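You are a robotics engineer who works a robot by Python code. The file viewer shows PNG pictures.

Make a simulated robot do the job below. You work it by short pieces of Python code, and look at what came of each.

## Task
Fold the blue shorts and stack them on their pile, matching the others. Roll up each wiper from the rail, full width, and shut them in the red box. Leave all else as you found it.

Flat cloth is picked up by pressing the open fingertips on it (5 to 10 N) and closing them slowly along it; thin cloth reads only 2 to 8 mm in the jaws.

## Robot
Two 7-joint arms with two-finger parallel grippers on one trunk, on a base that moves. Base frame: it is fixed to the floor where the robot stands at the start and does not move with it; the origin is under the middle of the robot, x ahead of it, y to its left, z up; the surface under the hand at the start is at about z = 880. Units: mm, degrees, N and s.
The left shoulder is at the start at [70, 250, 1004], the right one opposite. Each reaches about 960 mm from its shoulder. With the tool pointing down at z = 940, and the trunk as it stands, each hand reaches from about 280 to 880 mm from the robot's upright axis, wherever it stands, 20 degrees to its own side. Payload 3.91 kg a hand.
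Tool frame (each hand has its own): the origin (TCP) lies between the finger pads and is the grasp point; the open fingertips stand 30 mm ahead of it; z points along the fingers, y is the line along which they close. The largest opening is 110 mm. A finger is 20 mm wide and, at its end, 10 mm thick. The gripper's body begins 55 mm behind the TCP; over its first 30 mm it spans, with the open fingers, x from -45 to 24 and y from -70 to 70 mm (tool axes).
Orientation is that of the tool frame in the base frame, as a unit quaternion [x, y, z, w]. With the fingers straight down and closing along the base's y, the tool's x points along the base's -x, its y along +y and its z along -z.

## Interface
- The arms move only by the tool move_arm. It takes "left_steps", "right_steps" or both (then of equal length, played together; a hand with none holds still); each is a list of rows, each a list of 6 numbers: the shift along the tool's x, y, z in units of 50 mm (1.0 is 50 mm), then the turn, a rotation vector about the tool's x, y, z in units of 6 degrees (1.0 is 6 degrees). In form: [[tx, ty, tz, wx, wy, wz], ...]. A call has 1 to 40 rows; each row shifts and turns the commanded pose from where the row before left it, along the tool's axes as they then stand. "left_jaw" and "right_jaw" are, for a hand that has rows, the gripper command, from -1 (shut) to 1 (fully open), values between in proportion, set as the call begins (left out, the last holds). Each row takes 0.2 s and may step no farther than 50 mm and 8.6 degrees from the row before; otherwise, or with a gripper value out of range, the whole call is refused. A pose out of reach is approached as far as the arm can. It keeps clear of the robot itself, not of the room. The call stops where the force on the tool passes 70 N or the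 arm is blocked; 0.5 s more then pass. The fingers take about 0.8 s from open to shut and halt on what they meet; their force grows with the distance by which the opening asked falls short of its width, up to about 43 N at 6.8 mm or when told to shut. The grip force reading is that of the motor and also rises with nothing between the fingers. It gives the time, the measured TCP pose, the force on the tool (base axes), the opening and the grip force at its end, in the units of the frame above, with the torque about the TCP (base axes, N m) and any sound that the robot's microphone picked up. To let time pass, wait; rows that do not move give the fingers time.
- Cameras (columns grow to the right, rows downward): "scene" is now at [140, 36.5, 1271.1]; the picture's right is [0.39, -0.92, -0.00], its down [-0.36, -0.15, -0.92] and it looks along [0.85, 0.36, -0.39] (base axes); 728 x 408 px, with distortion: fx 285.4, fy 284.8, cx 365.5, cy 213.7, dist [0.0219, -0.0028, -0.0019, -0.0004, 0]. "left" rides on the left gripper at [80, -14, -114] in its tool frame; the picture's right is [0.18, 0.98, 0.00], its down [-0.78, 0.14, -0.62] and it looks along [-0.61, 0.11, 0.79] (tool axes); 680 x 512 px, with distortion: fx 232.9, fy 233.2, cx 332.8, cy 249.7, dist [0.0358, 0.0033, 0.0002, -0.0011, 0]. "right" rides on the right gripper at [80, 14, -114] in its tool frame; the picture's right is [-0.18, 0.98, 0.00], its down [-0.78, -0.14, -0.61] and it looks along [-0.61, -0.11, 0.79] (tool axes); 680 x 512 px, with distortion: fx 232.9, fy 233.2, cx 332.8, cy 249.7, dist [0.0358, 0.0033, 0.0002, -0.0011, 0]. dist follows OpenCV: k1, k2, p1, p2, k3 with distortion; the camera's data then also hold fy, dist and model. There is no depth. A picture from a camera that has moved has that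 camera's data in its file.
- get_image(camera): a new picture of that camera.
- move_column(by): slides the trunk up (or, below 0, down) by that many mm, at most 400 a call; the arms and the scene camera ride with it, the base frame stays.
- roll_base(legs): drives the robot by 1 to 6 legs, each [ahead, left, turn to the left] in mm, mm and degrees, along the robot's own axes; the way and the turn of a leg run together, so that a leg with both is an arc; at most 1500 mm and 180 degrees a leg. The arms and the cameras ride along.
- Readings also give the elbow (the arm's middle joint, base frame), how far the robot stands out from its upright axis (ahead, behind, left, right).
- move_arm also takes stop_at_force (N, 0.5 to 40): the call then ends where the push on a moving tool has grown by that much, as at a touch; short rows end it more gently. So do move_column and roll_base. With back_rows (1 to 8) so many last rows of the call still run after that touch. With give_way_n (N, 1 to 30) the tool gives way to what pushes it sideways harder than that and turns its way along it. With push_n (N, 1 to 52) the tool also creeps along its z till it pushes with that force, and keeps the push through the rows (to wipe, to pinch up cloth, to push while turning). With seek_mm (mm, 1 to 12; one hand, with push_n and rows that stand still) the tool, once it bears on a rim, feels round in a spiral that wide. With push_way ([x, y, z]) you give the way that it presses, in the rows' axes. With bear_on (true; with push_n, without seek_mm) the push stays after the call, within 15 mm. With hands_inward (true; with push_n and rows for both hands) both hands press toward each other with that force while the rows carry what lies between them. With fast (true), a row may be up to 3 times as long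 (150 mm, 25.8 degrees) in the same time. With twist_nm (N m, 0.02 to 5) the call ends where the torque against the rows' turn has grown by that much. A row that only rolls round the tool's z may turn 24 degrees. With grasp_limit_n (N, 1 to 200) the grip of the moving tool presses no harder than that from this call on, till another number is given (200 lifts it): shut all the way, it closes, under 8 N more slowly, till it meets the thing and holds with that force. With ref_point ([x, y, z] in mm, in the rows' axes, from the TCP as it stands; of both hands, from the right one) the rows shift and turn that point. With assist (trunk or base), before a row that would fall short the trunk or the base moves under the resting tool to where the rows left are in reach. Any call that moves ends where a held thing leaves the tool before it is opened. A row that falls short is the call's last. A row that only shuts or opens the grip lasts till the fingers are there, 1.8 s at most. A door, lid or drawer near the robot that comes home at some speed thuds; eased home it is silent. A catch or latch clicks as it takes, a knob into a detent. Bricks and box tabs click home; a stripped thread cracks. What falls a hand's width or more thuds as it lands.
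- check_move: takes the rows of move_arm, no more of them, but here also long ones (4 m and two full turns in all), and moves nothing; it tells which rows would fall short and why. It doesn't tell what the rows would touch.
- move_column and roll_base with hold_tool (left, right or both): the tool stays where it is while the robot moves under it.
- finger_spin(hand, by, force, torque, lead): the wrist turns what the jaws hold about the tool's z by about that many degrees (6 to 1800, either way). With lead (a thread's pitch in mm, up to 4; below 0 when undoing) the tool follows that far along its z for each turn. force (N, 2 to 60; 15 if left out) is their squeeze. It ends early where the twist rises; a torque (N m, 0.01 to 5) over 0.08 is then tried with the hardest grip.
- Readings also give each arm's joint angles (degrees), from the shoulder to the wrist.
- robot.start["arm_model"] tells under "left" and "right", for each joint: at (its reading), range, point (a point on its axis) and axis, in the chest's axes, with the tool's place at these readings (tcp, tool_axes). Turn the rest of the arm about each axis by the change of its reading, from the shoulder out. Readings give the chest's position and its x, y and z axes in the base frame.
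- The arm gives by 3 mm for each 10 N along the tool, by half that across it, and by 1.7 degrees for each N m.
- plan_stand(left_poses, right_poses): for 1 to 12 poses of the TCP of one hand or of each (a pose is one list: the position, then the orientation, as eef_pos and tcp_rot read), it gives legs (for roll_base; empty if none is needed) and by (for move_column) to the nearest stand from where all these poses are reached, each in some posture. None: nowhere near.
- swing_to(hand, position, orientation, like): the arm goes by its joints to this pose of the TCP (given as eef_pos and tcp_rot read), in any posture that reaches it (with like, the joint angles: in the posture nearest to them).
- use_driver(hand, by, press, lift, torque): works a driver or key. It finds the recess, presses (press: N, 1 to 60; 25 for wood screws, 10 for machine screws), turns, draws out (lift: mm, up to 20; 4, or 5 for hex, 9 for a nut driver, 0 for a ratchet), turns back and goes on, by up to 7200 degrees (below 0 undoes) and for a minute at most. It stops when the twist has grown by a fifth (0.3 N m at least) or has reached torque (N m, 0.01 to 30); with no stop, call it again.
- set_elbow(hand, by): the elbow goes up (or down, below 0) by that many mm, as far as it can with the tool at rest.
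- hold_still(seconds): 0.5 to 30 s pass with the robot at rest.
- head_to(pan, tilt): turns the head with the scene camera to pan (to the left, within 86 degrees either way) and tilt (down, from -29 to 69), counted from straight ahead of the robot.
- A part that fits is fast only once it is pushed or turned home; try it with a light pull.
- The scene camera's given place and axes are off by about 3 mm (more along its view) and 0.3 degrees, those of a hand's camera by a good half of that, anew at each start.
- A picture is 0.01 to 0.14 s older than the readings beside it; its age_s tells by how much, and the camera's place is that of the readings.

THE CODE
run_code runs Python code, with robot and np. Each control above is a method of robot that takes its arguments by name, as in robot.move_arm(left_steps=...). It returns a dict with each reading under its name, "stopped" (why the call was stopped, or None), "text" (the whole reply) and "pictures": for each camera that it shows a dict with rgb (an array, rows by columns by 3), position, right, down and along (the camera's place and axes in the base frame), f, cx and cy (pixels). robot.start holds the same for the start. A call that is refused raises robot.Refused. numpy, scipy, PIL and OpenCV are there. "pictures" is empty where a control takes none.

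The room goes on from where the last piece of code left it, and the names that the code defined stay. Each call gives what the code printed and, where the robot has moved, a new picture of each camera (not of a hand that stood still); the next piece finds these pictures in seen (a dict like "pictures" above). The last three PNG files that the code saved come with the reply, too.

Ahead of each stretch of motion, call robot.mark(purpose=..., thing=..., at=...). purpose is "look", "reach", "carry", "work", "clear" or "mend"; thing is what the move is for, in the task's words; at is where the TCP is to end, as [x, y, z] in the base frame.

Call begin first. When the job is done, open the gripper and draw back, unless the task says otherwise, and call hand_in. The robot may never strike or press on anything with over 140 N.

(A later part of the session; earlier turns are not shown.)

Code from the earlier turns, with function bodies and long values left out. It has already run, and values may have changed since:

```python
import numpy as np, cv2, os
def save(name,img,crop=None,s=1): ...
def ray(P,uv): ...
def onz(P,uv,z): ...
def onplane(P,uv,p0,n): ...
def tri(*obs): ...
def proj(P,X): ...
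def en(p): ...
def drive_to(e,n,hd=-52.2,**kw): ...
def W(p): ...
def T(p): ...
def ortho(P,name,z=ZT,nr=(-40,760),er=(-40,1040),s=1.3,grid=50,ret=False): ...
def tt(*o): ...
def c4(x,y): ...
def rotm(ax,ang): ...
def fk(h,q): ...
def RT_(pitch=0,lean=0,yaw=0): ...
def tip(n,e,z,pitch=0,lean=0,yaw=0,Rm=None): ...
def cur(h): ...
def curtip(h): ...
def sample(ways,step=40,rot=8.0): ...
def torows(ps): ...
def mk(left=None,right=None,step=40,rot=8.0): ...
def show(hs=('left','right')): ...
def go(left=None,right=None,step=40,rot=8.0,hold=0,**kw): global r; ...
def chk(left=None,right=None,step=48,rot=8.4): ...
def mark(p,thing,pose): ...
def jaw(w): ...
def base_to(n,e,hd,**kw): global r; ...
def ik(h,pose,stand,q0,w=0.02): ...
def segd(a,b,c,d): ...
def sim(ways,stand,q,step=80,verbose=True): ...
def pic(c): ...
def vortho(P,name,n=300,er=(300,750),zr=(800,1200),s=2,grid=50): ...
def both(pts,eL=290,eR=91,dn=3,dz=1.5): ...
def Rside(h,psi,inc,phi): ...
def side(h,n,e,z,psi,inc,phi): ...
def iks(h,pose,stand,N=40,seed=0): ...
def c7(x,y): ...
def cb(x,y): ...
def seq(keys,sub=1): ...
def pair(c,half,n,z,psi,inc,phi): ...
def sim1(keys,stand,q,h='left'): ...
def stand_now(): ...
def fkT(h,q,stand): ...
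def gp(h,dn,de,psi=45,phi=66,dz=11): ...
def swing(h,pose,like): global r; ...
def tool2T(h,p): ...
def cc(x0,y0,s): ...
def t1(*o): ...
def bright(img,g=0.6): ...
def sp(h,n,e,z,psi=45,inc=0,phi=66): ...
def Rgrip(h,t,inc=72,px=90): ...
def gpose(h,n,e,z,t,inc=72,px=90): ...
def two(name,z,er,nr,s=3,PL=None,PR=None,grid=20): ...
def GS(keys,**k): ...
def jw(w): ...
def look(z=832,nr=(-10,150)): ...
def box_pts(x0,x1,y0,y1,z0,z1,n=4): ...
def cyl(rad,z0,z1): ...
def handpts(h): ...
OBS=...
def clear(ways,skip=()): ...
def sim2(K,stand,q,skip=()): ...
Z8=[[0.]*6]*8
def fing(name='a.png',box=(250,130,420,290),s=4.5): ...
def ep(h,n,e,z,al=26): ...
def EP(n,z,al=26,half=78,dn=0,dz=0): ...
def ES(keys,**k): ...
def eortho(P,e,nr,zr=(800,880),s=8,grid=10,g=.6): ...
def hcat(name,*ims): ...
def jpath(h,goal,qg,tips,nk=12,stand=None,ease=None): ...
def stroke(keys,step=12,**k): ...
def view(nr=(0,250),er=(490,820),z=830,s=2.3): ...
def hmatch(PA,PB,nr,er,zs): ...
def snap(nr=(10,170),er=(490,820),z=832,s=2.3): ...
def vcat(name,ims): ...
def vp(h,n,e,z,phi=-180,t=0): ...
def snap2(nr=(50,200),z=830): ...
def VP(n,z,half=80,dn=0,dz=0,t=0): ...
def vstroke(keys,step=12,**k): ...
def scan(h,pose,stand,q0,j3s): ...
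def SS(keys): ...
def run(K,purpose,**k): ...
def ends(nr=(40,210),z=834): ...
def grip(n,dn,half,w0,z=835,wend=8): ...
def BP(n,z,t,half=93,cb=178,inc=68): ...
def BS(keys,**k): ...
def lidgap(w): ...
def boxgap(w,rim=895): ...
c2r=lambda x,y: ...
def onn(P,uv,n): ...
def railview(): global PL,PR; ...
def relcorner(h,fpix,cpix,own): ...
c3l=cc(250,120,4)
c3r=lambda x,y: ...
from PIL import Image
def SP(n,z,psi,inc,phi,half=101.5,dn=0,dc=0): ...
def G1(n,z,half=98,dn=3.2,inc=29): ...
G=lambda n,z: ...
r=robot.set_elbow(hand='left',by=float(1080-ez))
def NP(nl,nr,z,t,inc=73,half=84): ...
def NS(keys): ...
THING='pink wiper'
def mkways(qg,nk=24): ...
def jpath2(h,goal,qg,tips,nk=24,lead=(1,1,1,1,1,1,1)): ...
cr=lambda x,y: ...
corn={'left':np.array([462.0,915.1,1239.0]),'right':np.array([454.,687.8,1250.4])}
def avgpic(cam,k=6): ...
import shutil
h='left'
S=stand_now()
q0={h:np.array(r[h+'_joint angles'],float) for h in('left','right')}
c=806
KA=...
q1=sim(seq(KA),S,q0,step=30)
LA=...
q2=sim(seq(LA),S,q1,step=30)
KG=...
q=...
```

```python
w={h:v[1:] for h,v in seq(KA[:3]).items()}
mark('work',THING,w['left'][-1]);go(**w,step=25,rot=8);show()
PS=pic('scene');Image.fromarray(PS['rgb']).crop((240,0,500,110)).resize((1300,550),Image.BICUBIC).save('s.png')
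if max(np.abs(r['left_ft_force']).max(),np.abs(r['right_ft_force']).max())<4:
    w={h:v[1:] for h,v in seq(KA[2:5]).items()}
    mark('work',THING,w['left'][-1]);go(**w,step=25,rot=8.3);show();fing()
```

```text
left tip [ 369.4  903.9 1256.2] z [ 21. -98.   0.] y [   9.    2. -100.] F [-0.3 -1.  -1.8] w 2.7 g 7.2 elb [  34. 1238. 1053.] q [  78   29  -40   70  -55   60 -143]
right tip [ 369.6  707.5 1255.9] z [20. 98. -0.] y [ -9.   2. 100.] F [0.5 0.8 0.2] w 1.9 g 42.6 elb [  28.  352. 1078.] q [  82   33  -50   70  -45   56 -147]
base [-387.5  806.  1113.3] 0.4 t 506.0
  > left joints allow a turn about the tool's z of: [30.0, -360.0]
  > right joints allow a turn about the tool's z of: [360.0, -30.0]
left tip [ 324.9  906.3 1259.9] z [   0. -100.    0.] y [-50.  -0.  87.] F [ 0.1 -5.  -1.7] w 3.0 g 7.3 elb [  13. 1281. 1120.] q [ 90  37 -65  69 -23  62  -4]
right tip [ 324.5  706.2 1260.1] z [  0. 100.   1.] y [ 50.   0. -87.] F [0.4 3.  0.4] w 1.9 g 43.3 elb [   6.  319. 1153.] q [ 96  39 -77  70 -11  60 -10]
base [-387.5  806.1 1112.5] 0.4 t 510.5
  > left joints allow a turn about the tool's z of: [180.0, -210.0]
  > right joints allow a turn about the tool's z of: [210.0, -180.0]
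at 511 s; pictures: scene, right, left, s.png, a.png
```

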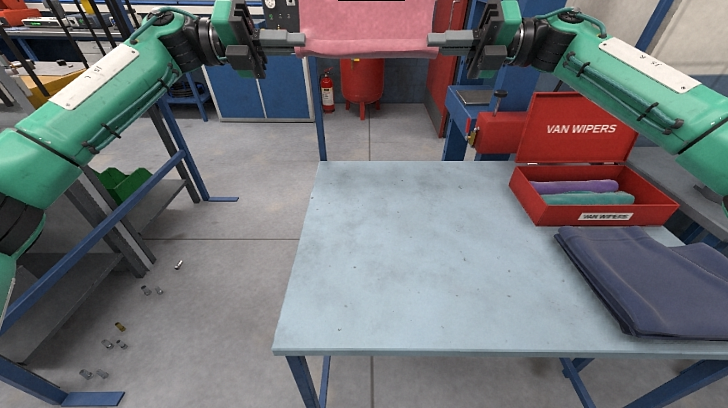

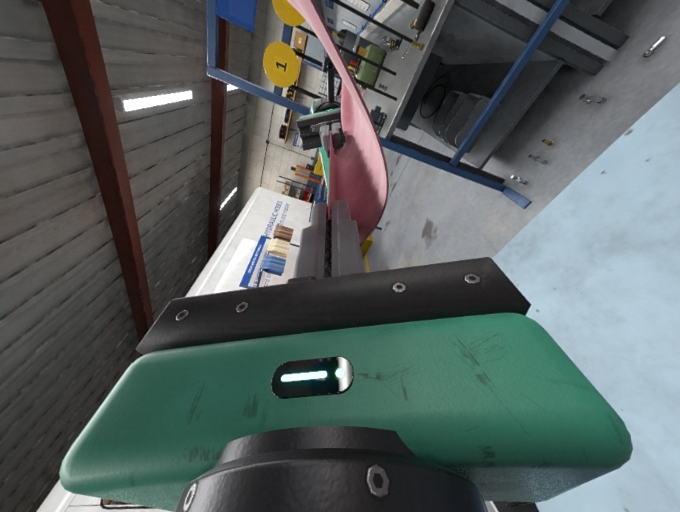

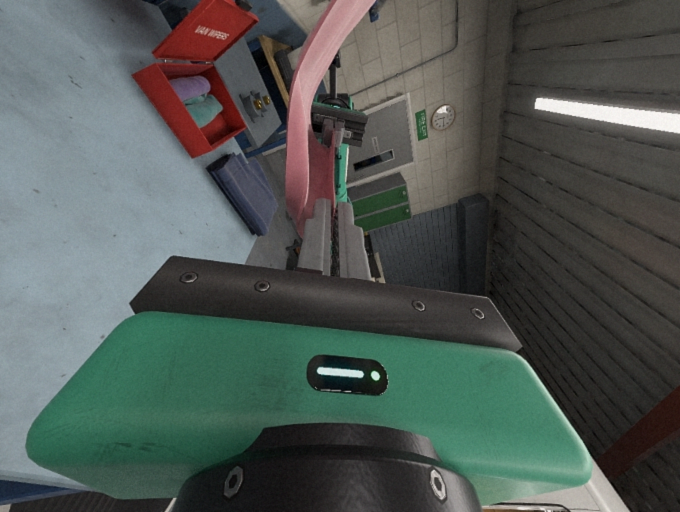

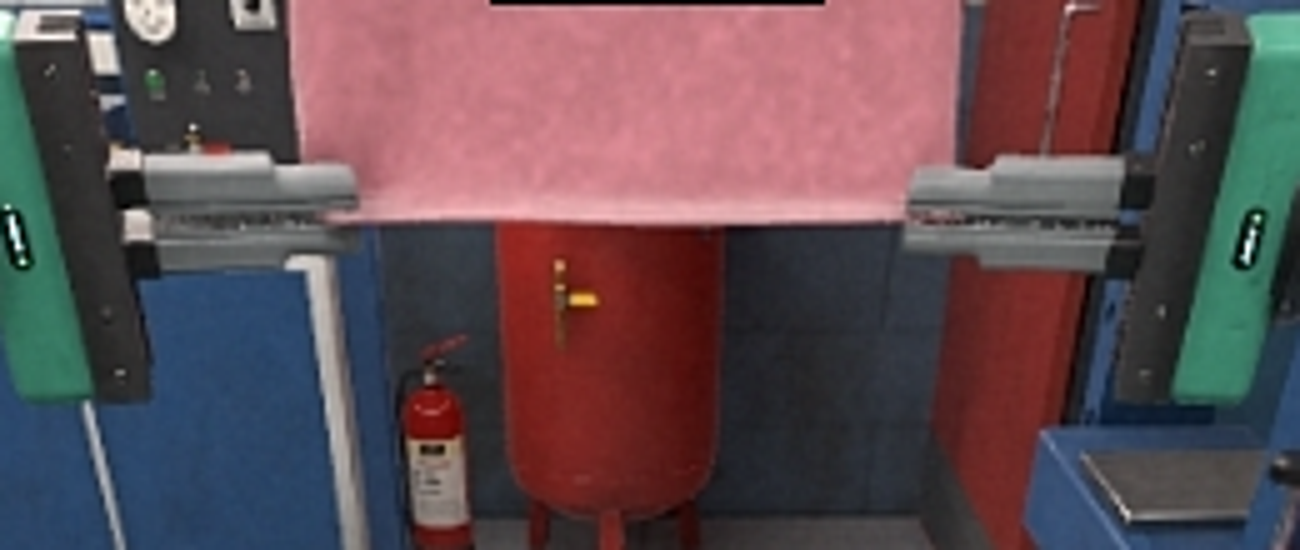

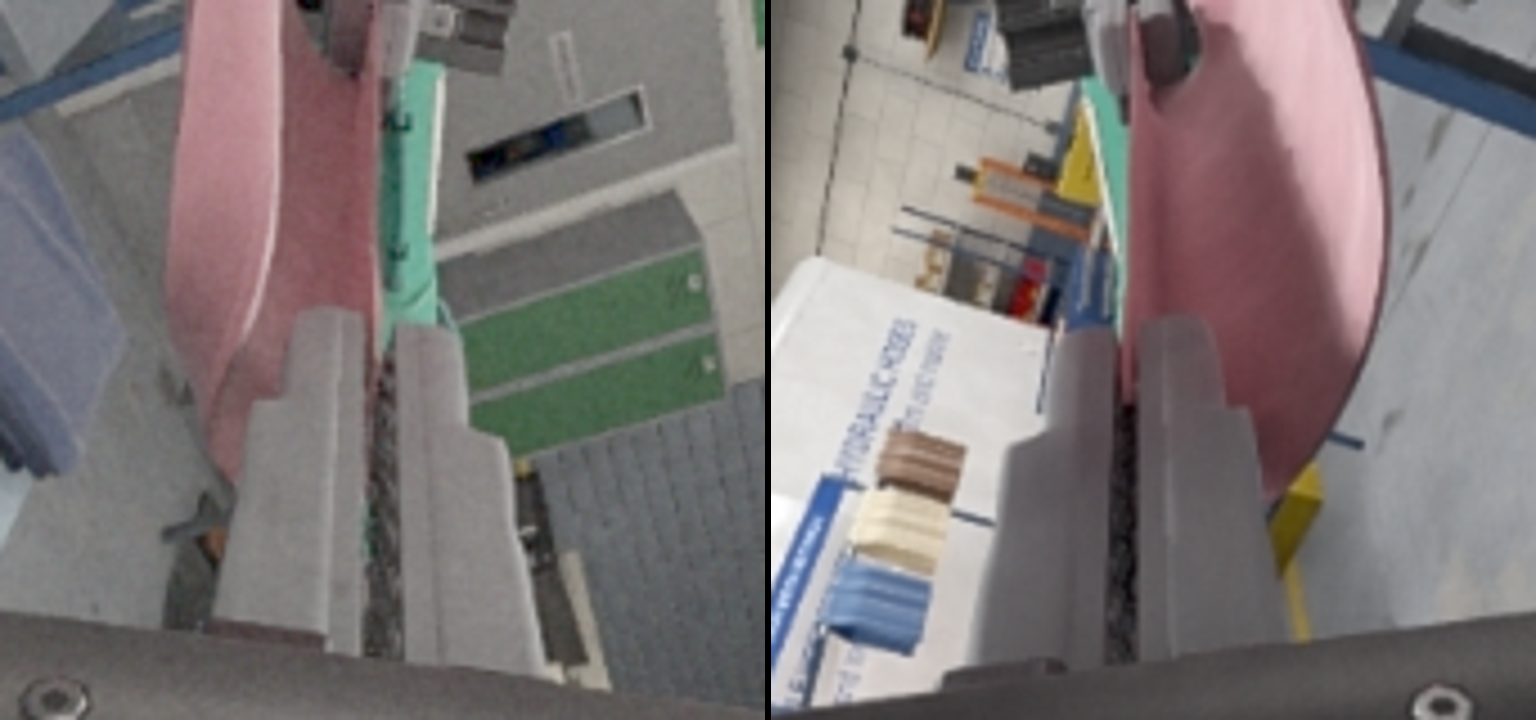

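```python
H=99.3
KA2=[(c,100.2,325,1260,0,0,-150),(c,H,300,1268,0,0,-215),(c,H,248,1280,0,0,-265),(c,H,195,1290,0,0,-285)]
w={h:v[1:] for h,v in seq(KA2).items()}
mark('carry',THING,w['left'][-1]);go(**w,step=25,rot=8.3);show()
PS=pic('scene');vortho(PS,'v.png',n=178,er=(610,1010),zr=(820,1330),s=2,grid=50);fing()
```

```text
left tip [ 194.   906.3 1290.6] z [   0. -100.    0.] y [ 97.   0. -26.] F [ 0.1 -3.4 -0.7] w 3.0 g 7.7 elb [ -83. 1365. 1213.] q [113  53 -95  97   5  47 121]
right tip [ 194.5  706.  1291. ] z [  1. 100.  -0.] y [-97.   1.  26.] F [0.3 1.2 0.2] w 1.9 g 43.3 elb [ -95.  251. 1253.] q [ 124   52 -110   97   16   47  112]
base [-387.5  806.1 1113.5] 0.4 t 515.3
  > left joints allow a turn about the tool's z of: [340.0, -80.0]
  > right joints allow a turn about the tool's z of: [80.0, -340.0]
at 517 s; pictures: scene, right, left, v.png, a.png
```

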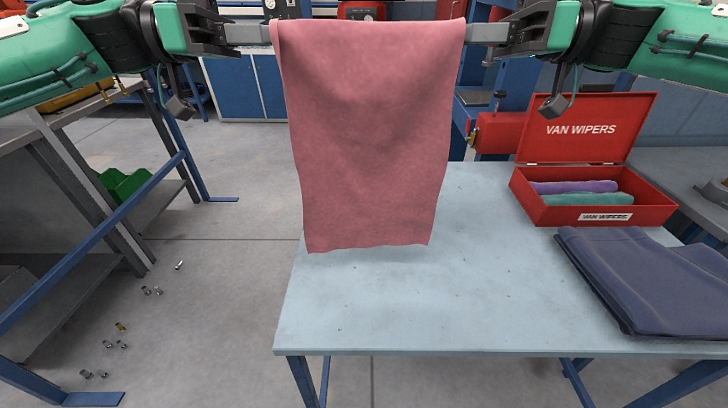

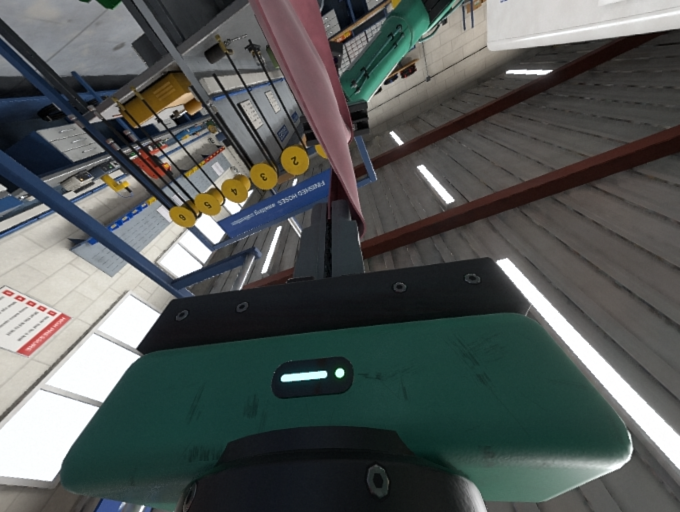

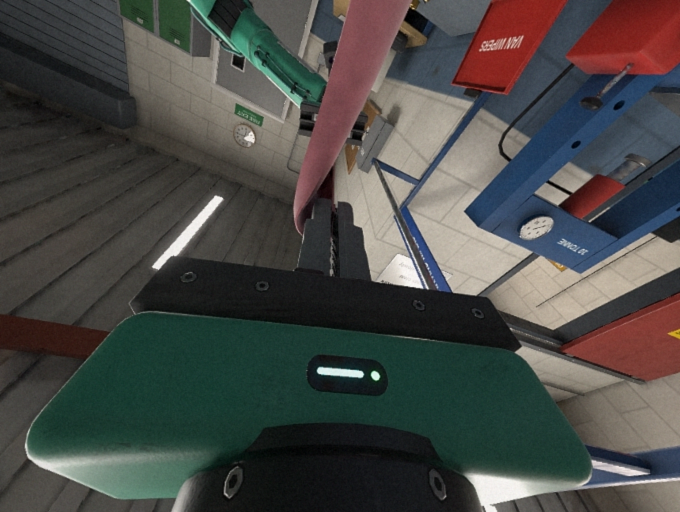

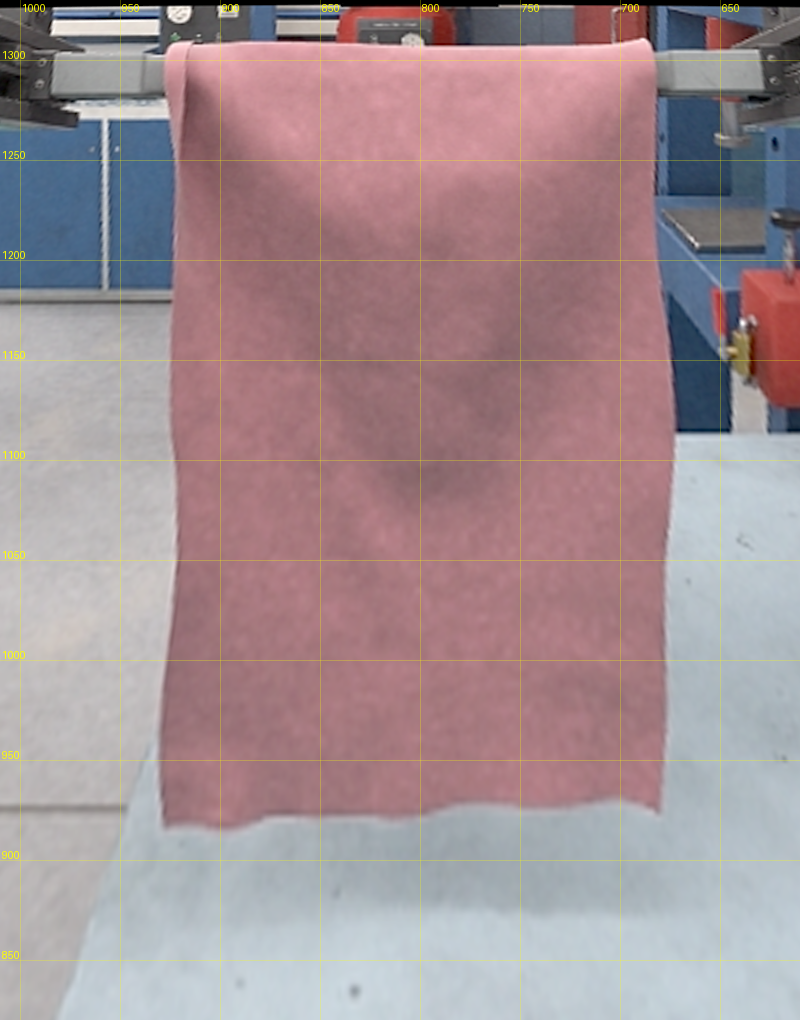

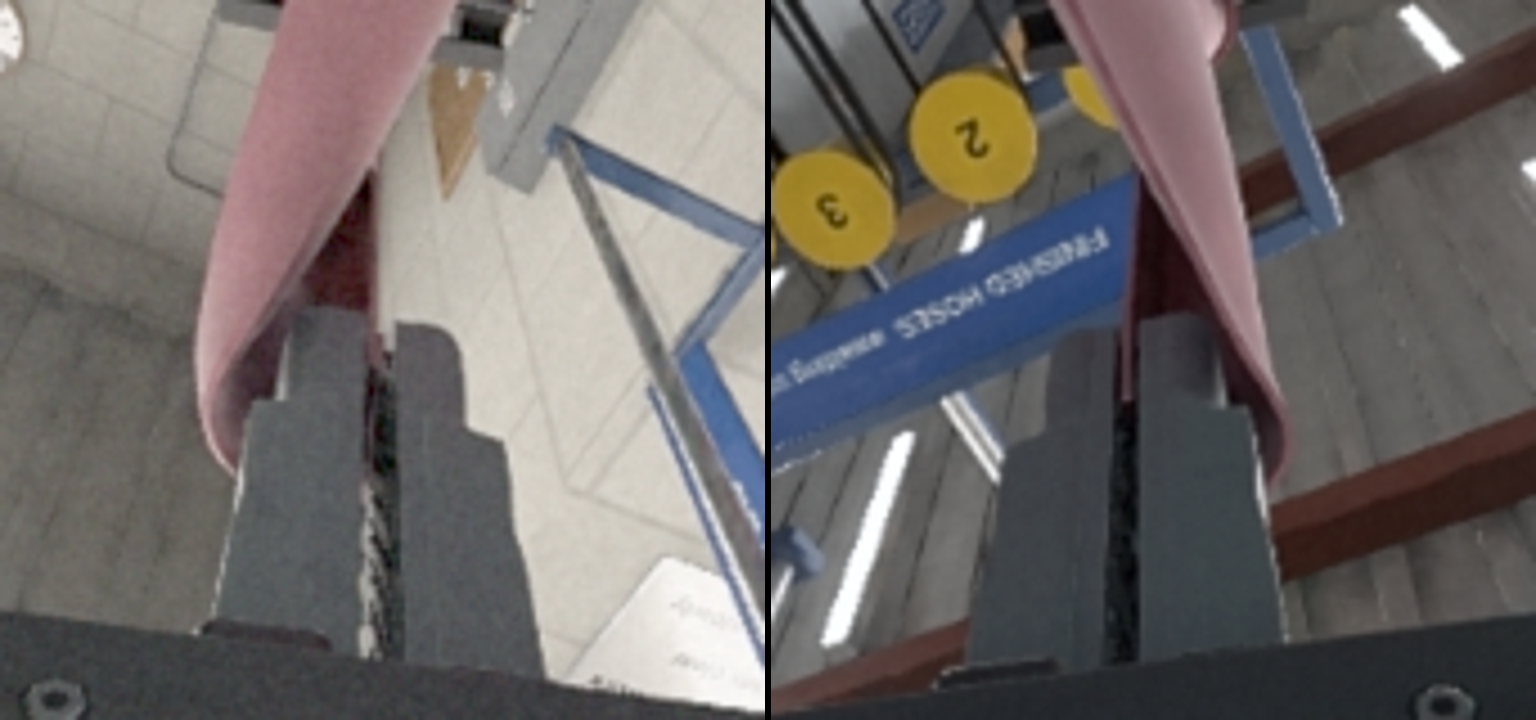

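```python
S=stand_now();q0={h:np.array(r[h+'_joint angles'],float) for h in('left','right')}
LA=[(c,H,195,1290,0,0,-285),(c,H,290,1250,0,-1,-292),(c,H,355,1222,0,-2,-302),(c,H,396,1206,0,-1,-316),(c,H,415,1186,0,0,-328),(c,H,398,1166,0,0,-331),(c,H,352,1124,0,1,-336),(c,H,290,1066,0,3,-342),(c,H,210,990,0,5,-352)]
q2=sim(seq(LA),S,q0,step=30);chk(**{h:v[1:] for h,v in seq(LA).items()});clear(seq(LA))
for ps in(16,17,18):
    LB=[LA[-1],(c,H,138,918,ps*.3,11,-374),(c,H-.7,102,872,ps*.7,22,-402),(c,H-1.2,85,848,ps,29,-425),(c,H-1.2,84,843,ps,30,-452)]
    print(ps);q3=sim(seq(LB[:4]),S,q2,step=15);q4=sim(seq(LB[3:]),S,q3,step=10)
clear(seq(LB))
```

```text
err 0.0 clear 248 ('left', array([  95,   51, -113,   97,   13,   47,  150]), array([ -54., 1355., 1130.])) ('right', array([ 104,   49, -126,   97,   25,   48,  141]), array([ -41.,  267., 1170.]))
every row is in reach
{'hands': 356}
16
err 0.0 clear 214 ('left', array([ 105,   54, -138,  126,   57,    5,  172]), array([ -80., 1372., 1166.])) ('right', array([ 104,   56, -137,  127,   57,    4,  172]), array([ -78.,  234., 1158.]))
err 2.8 clear 213 ('left', array([ 111,   49, -147,  127,   87,   11,  172]), array([ -60., 1349., 1198.])) ('right', array([ 111,   49, -147,  127,   87,   10,  172]), array([ -56.,  259., 1196.]))
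17
err 0.0 clear 213 ('left', array([ 103,   56, -135,  127,   57,    3,  172]), array([ -86., 1378., 1154.])) ('right', array([ 101,   57, -133,  127,   56,    1,  172]), array([ -85.,  228., 1146.]))
err 0.2 clear 212 ('left', array([ 111,   49, -147,  127,   87,   11,  172]), array([ -61., 1350., 1197.])) ('right', array([ 102,   56, -134,  127,   83,    1,  172]), array([ -81.,  231., 1149.]))
18
err 0.0 clear 213 ('left', array([ 100,   57, -132,  127,   56,    1,  172]), array([ -92., 1384., 1142.])) ('right', array([  98,   59, -130,  128,   56,   -1,  172]), array([ -91.,  222., 1134.]))
err 0.0 clear 211 ('left', array([  97,   58, -128,  127,   82,   -2,  172]), array([ -96., 1387., 1130.])) ('right', array([  88,   62, -118,  128,   80,   -8,  172]), array([-106.,  213., 1099.]))
{'table': (19, 'right', 17, 23), 'hands': 271}
at 519 s; pictures: scene
```

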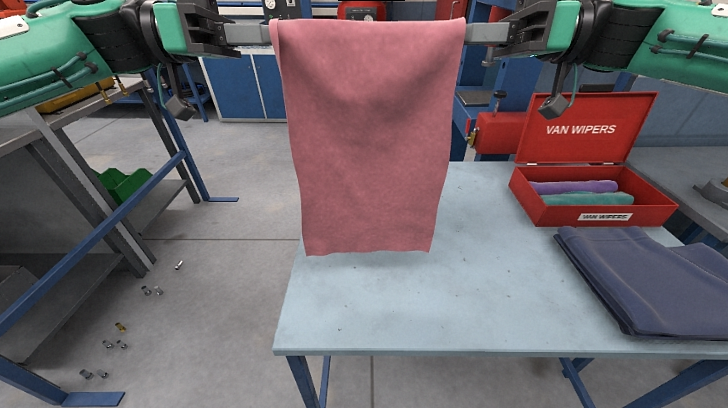

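```python
import time
ims=[]
for i in range(3):
    PS=pic('scene');vortho(PS,'v.png',n=180,er=(640,970),zr=(840,1000),s=3,grid=20);ims.append(Image.open('v.png').copy());time.sleep(.35)
vcat('v.png',ims)
```

```text
at 519 s; pictures: v.png
```

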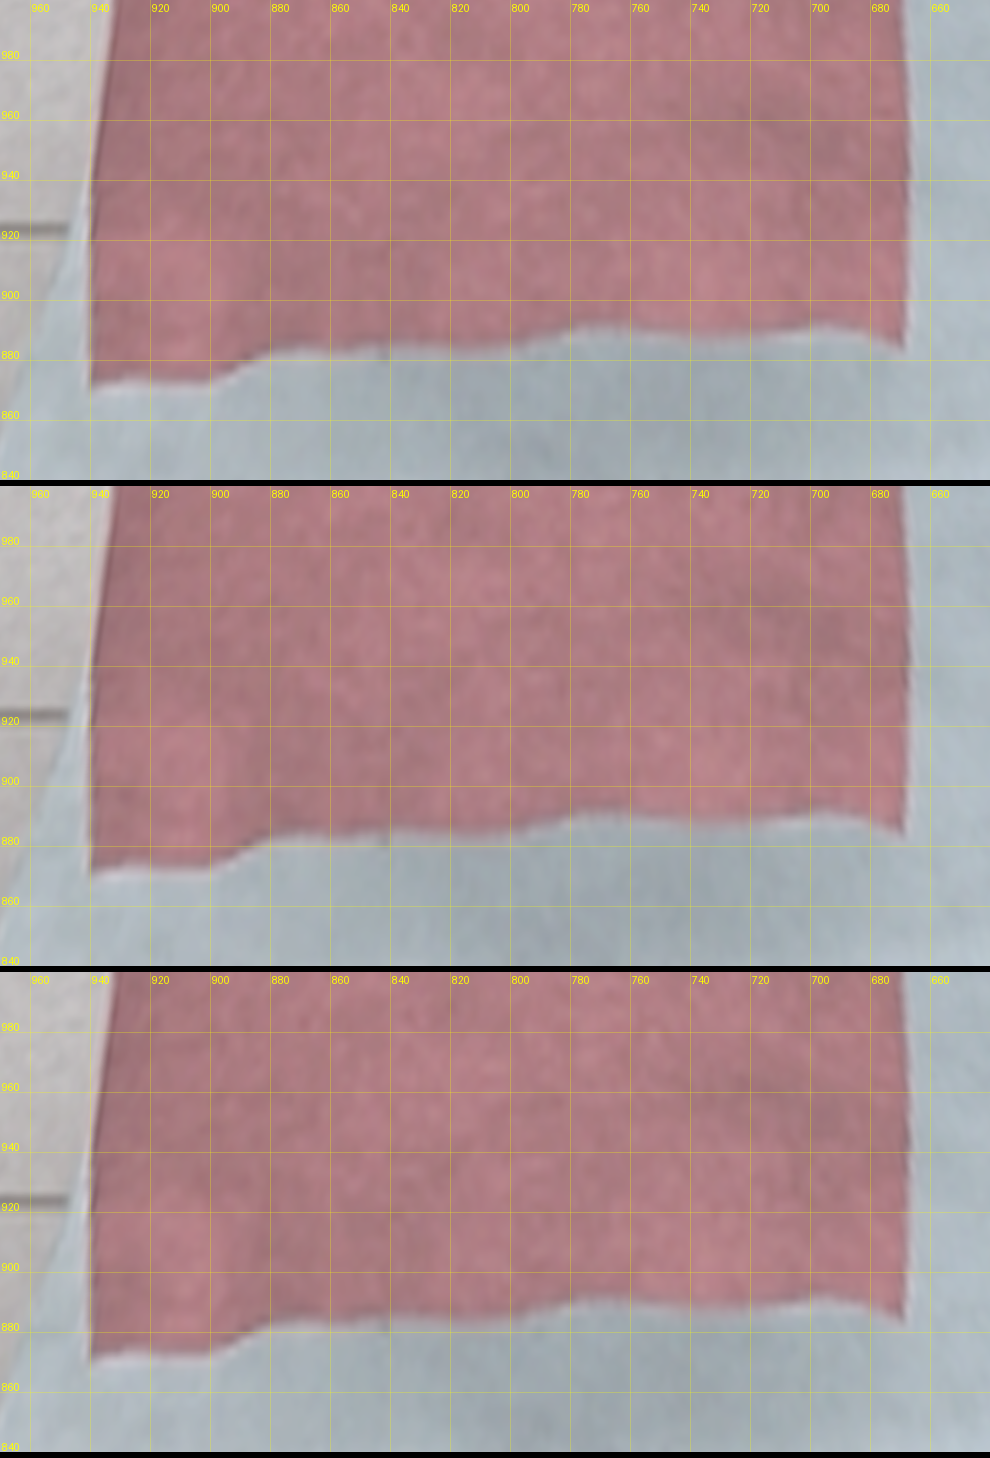

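```python
LA=[(c,H,195,1290,0,0,-285),(c,H,290,1256,0,-1,-292),(c,H,355,1232,0,-2,-302),(c,H,396,1217,0,-1,-316),(c,H,415,1197,0,0,-328),(c,H,398,1176,0,0,-331),(c,H,352,1132,0,1,-336),(c,H,288,1070,0,3,-342),(c,H,206,991,0,5,-352)]
ps=17.3
LB=[LA[-1],(c,H,134,918,ps*.3,11,-374),(c,H-.7,98,872,ps*.7,22,-402),(c,H-1.2,81,848,ps,29,-425),(c,H-1.2,80,843,ps,30,-452)]
w={h:v[1:] for h,v in seq(LA+LB[1:3]).items()}
mark('work',THING,w['left'][-1]);go(**w,step=24,rot=7);show()
PS=pic('scene');save('b.png',bright(PS['rgb']),(250,170,480,370),4.5);fing(box=(220,20,440,290),s=3.4)
```

```text
left tip [ 97.9 905.8 872.4] z [ 19. -91. -37.] y [-71.  13. -69.] F [-0.1 -3.1 -0.1] w 3.0 g 6.8 elb [ -89. 1381. 1161.] q [ 105   56 -136  123   32   15  172]
right tip [ 97.1 708.3 872.3] z [ 19.  91. -37.] y [72. 13. 69.] F [-0.   1.9  0.5] w 1.9 g 43.2 elb [ -80.  235. 1169.] q [ 107   55 -139  123   40   15  165]
base [-387.5  806.1 1113.1] 0.4 t 526.0
  > left joints allow a turn about the tool's z of: [360.0, -20.0]
  > right joints allow a turn about the tool's z of: [20.0, -360.0]
at 526 s; pictures: scene, right, left, b.png, a.png
```

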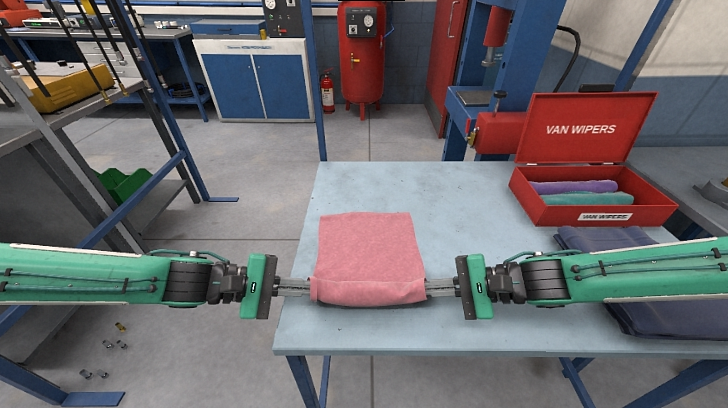

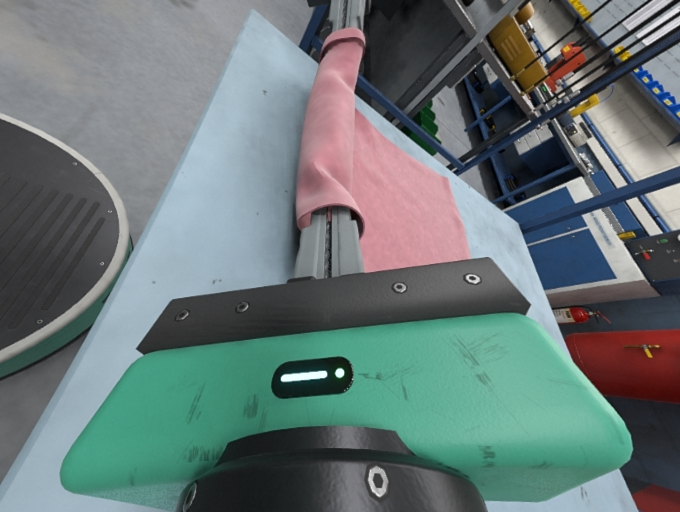

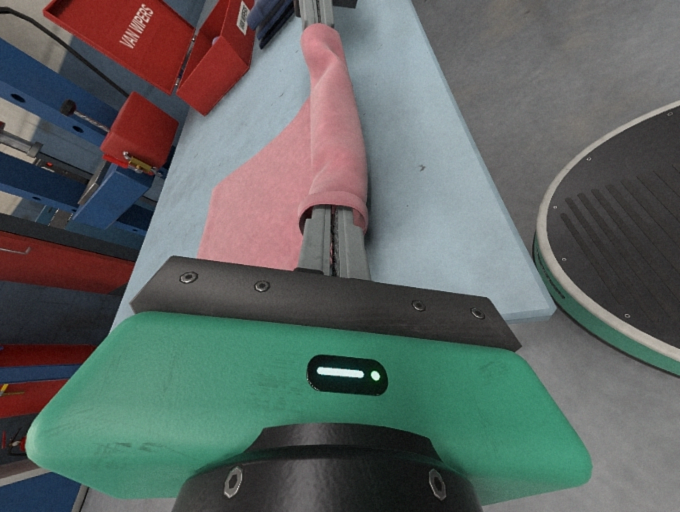

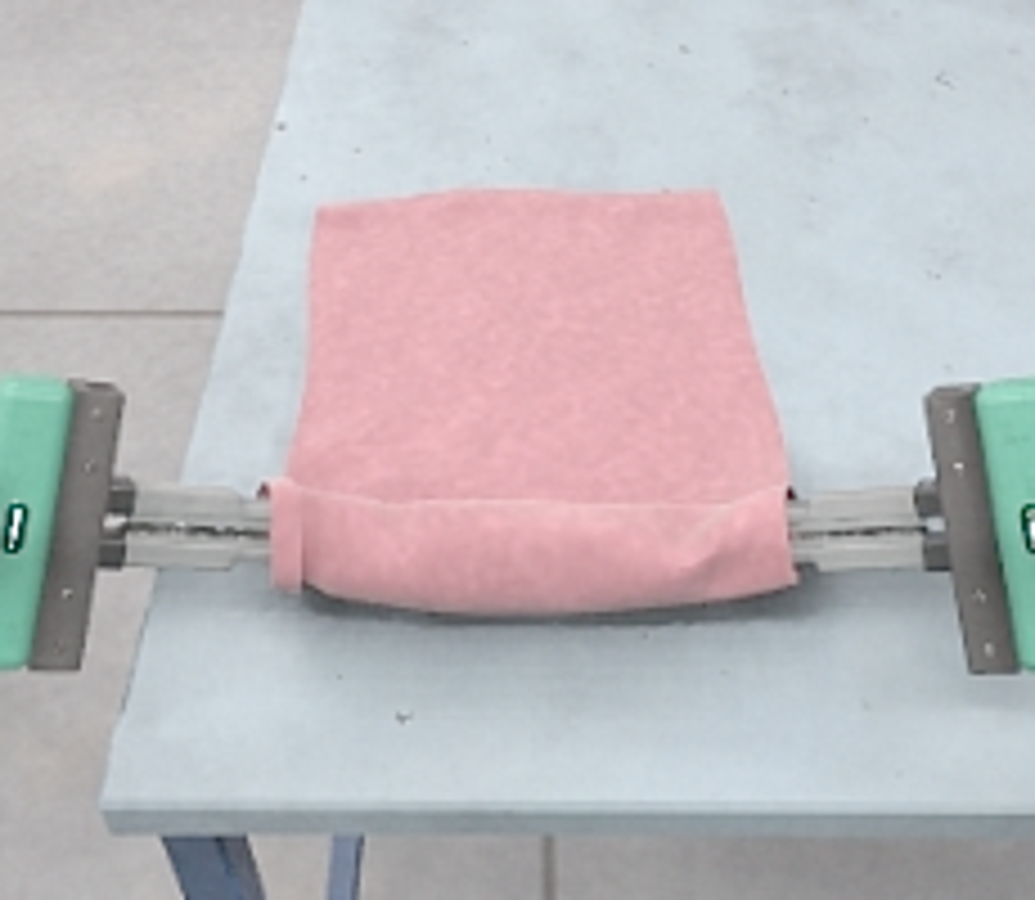

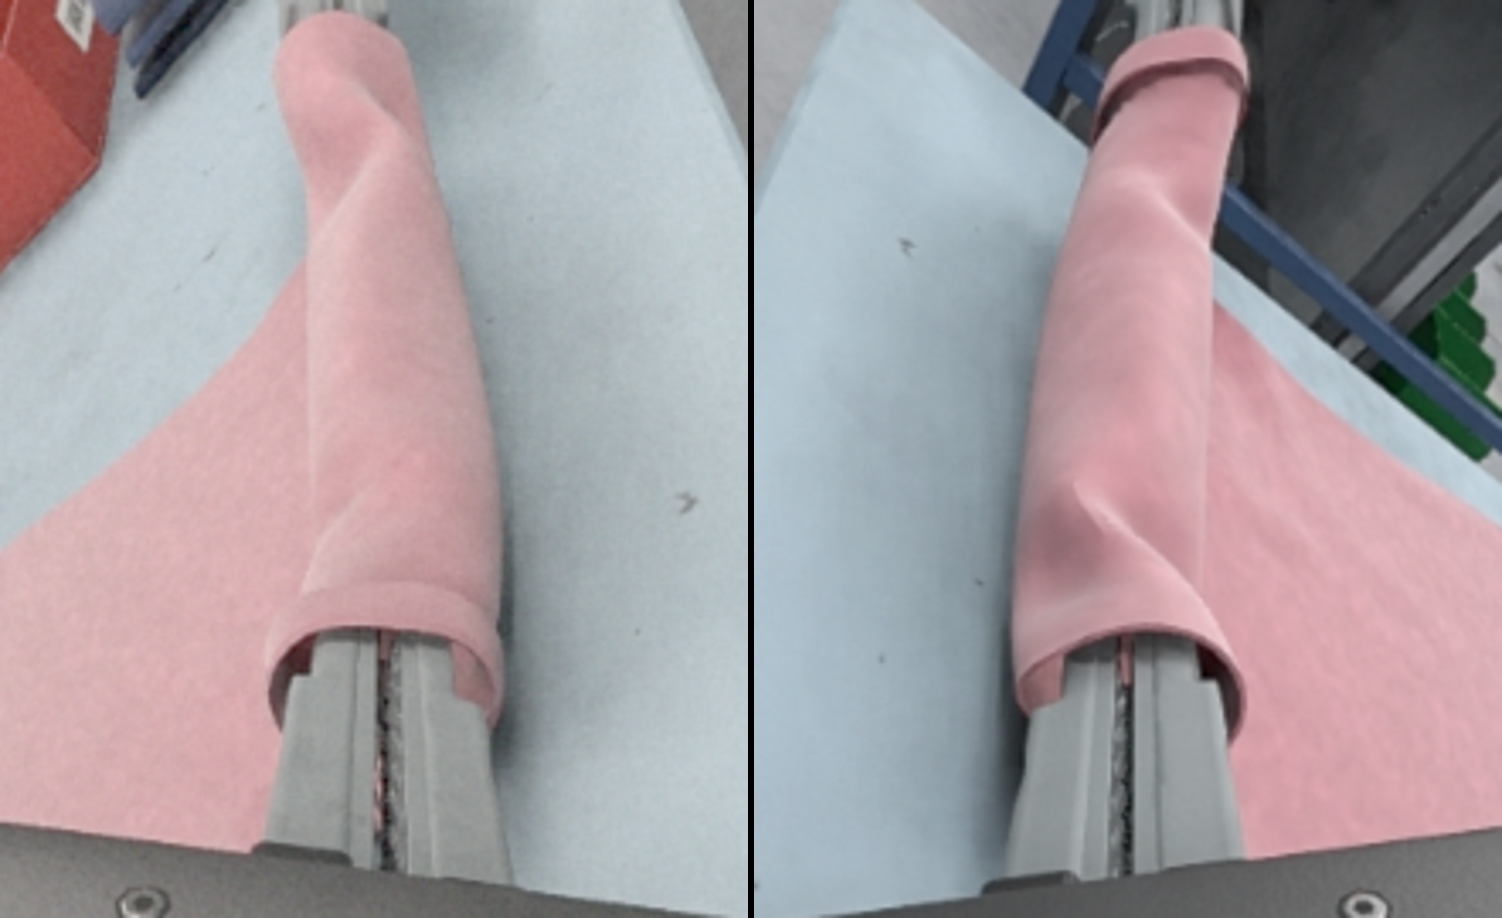

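```python
LB2=[LB[2],(c,H-1.2,83,849,ps,29,-425),(c,H-1.2,83,842,ps,30,-452)]
LR=[LB2[-1],(c,114,82,844,ps,30,-448),(c,129,80,851,ps+1.5,31,-437),(c,144,79,866,ps+3,32,-424)]
q0={h:np.array(r[h+'_joint angles'],float) for h in('left','right')}
q=sim(seq(LB2),S,q0,step=10);q2=sim(seq(LR),S,q,step=10);clear(seq(LB2+LR[1:]))
a=mk(*[v[1:] for v in seq(LB2+LR[1:]).values()],14,7);txt=robot.check_move(**a)['text'];print(txt)
```

```text
err 0.0 clear 211 ('left', array([ 105,   54, -139,  127,   85,    4,  172]), array([ -78., 1371., 1165.])) ('right', array([  96,   59, -128,  127,   82,   -3,  172]), array([ -92.,  222., 1127.]))
err 4.2 clear 212 ('left', array([ 116,   60, -147,  130,   58,    2,  172]), array([-123., 1396., 1192.])) ('right', array([  90,   70, -115,  130,   96,  -15,  129]), array([-160.,  185., 1107.]))
{'table': (20, 'right', 5, 16), 'hands': 273}
every row is in reach
at 526 s; pictures: scene
```

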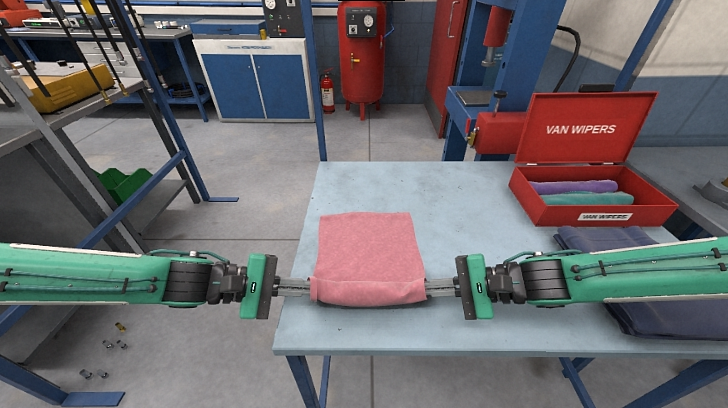

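```python
w={h:v[1:] for h,v in seq(LB2).items()}
mark('work',THING,w['left'][-1]);go(**w,step=14,rot=7);show();fing('u.png',box=(220,20,440,290),s=3.4)
w={h:v[1:] for h,v in seq(LR).items()}
mark('clear',THING,w['left'][-1])
r=robot.move_arm(left_steps=Z8[:2],right_steps=Z8[:2],**jw(7));print(r['left_grip_width'],r['right_grip_width'])
go(**w,step=15,rot=7);show()
PS=pic('scene');ortho(PS,'t.png',z=826,er=(630,980),nr=(20,420),s=2.4,grid=20);fing(box=(200,60,460,300),s=3)
```

```text
left tip [ 83.1 904.3 841.9] z [ 25. -83. -50.] y [-95. -31.   4.] F [ 0.1 -2.3  0.2] w 3.0 g 7.4 elb [ -85. 1378. 1155.] q [ 104   56 -136  127   82    2  174]
right tip [ 83.2 707.4 842. ] z [ 25.  83. -50.] y [ 95. -31.  -3.] F [0.  2.1 0. ] w 1.9 g 43.1 elb [-113.  209. 1090.] q [  86   62 -114  128   86  -10  164]
base [-387.5  806.1 1113. ] 0.4 t 528.4
  > left joints allow a turn about the tool's z of: [360.0, -80.0]
  > right joints allow a turn about the tool's z of: [10.0, -360.0]
7.3 7.0
left tip [ 78.4 950.1 865.7] z [ 30. -79. -53.] y [-92.  -9. -38.] F [ 0.1 -0.3  0.2] w 7.3 g 0.0 elb [-166. 1426. 1108.] q [  91   70 -116  131   97  -15  128]
right tip [ 78.5 663.1 866.5] z [ 30.  79. -53.] y [92. -9. 38.] F [-0.   0.3  0.2] w 7.0 g 0.1 elb [-166.  184. 1099.] q [  87   71 -111  131   94  -16  130]
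base [-387.6  806.1 1112.7] 0.4 t 536.3
  > left joints allow a turn about the tool's z of: [300.0, -100.0]
  > right joints allow a turn about the tool's z of: [100.0, -300.0]
at 536 s; pictures: scene, right, left, u.png, t.png, a.png
```

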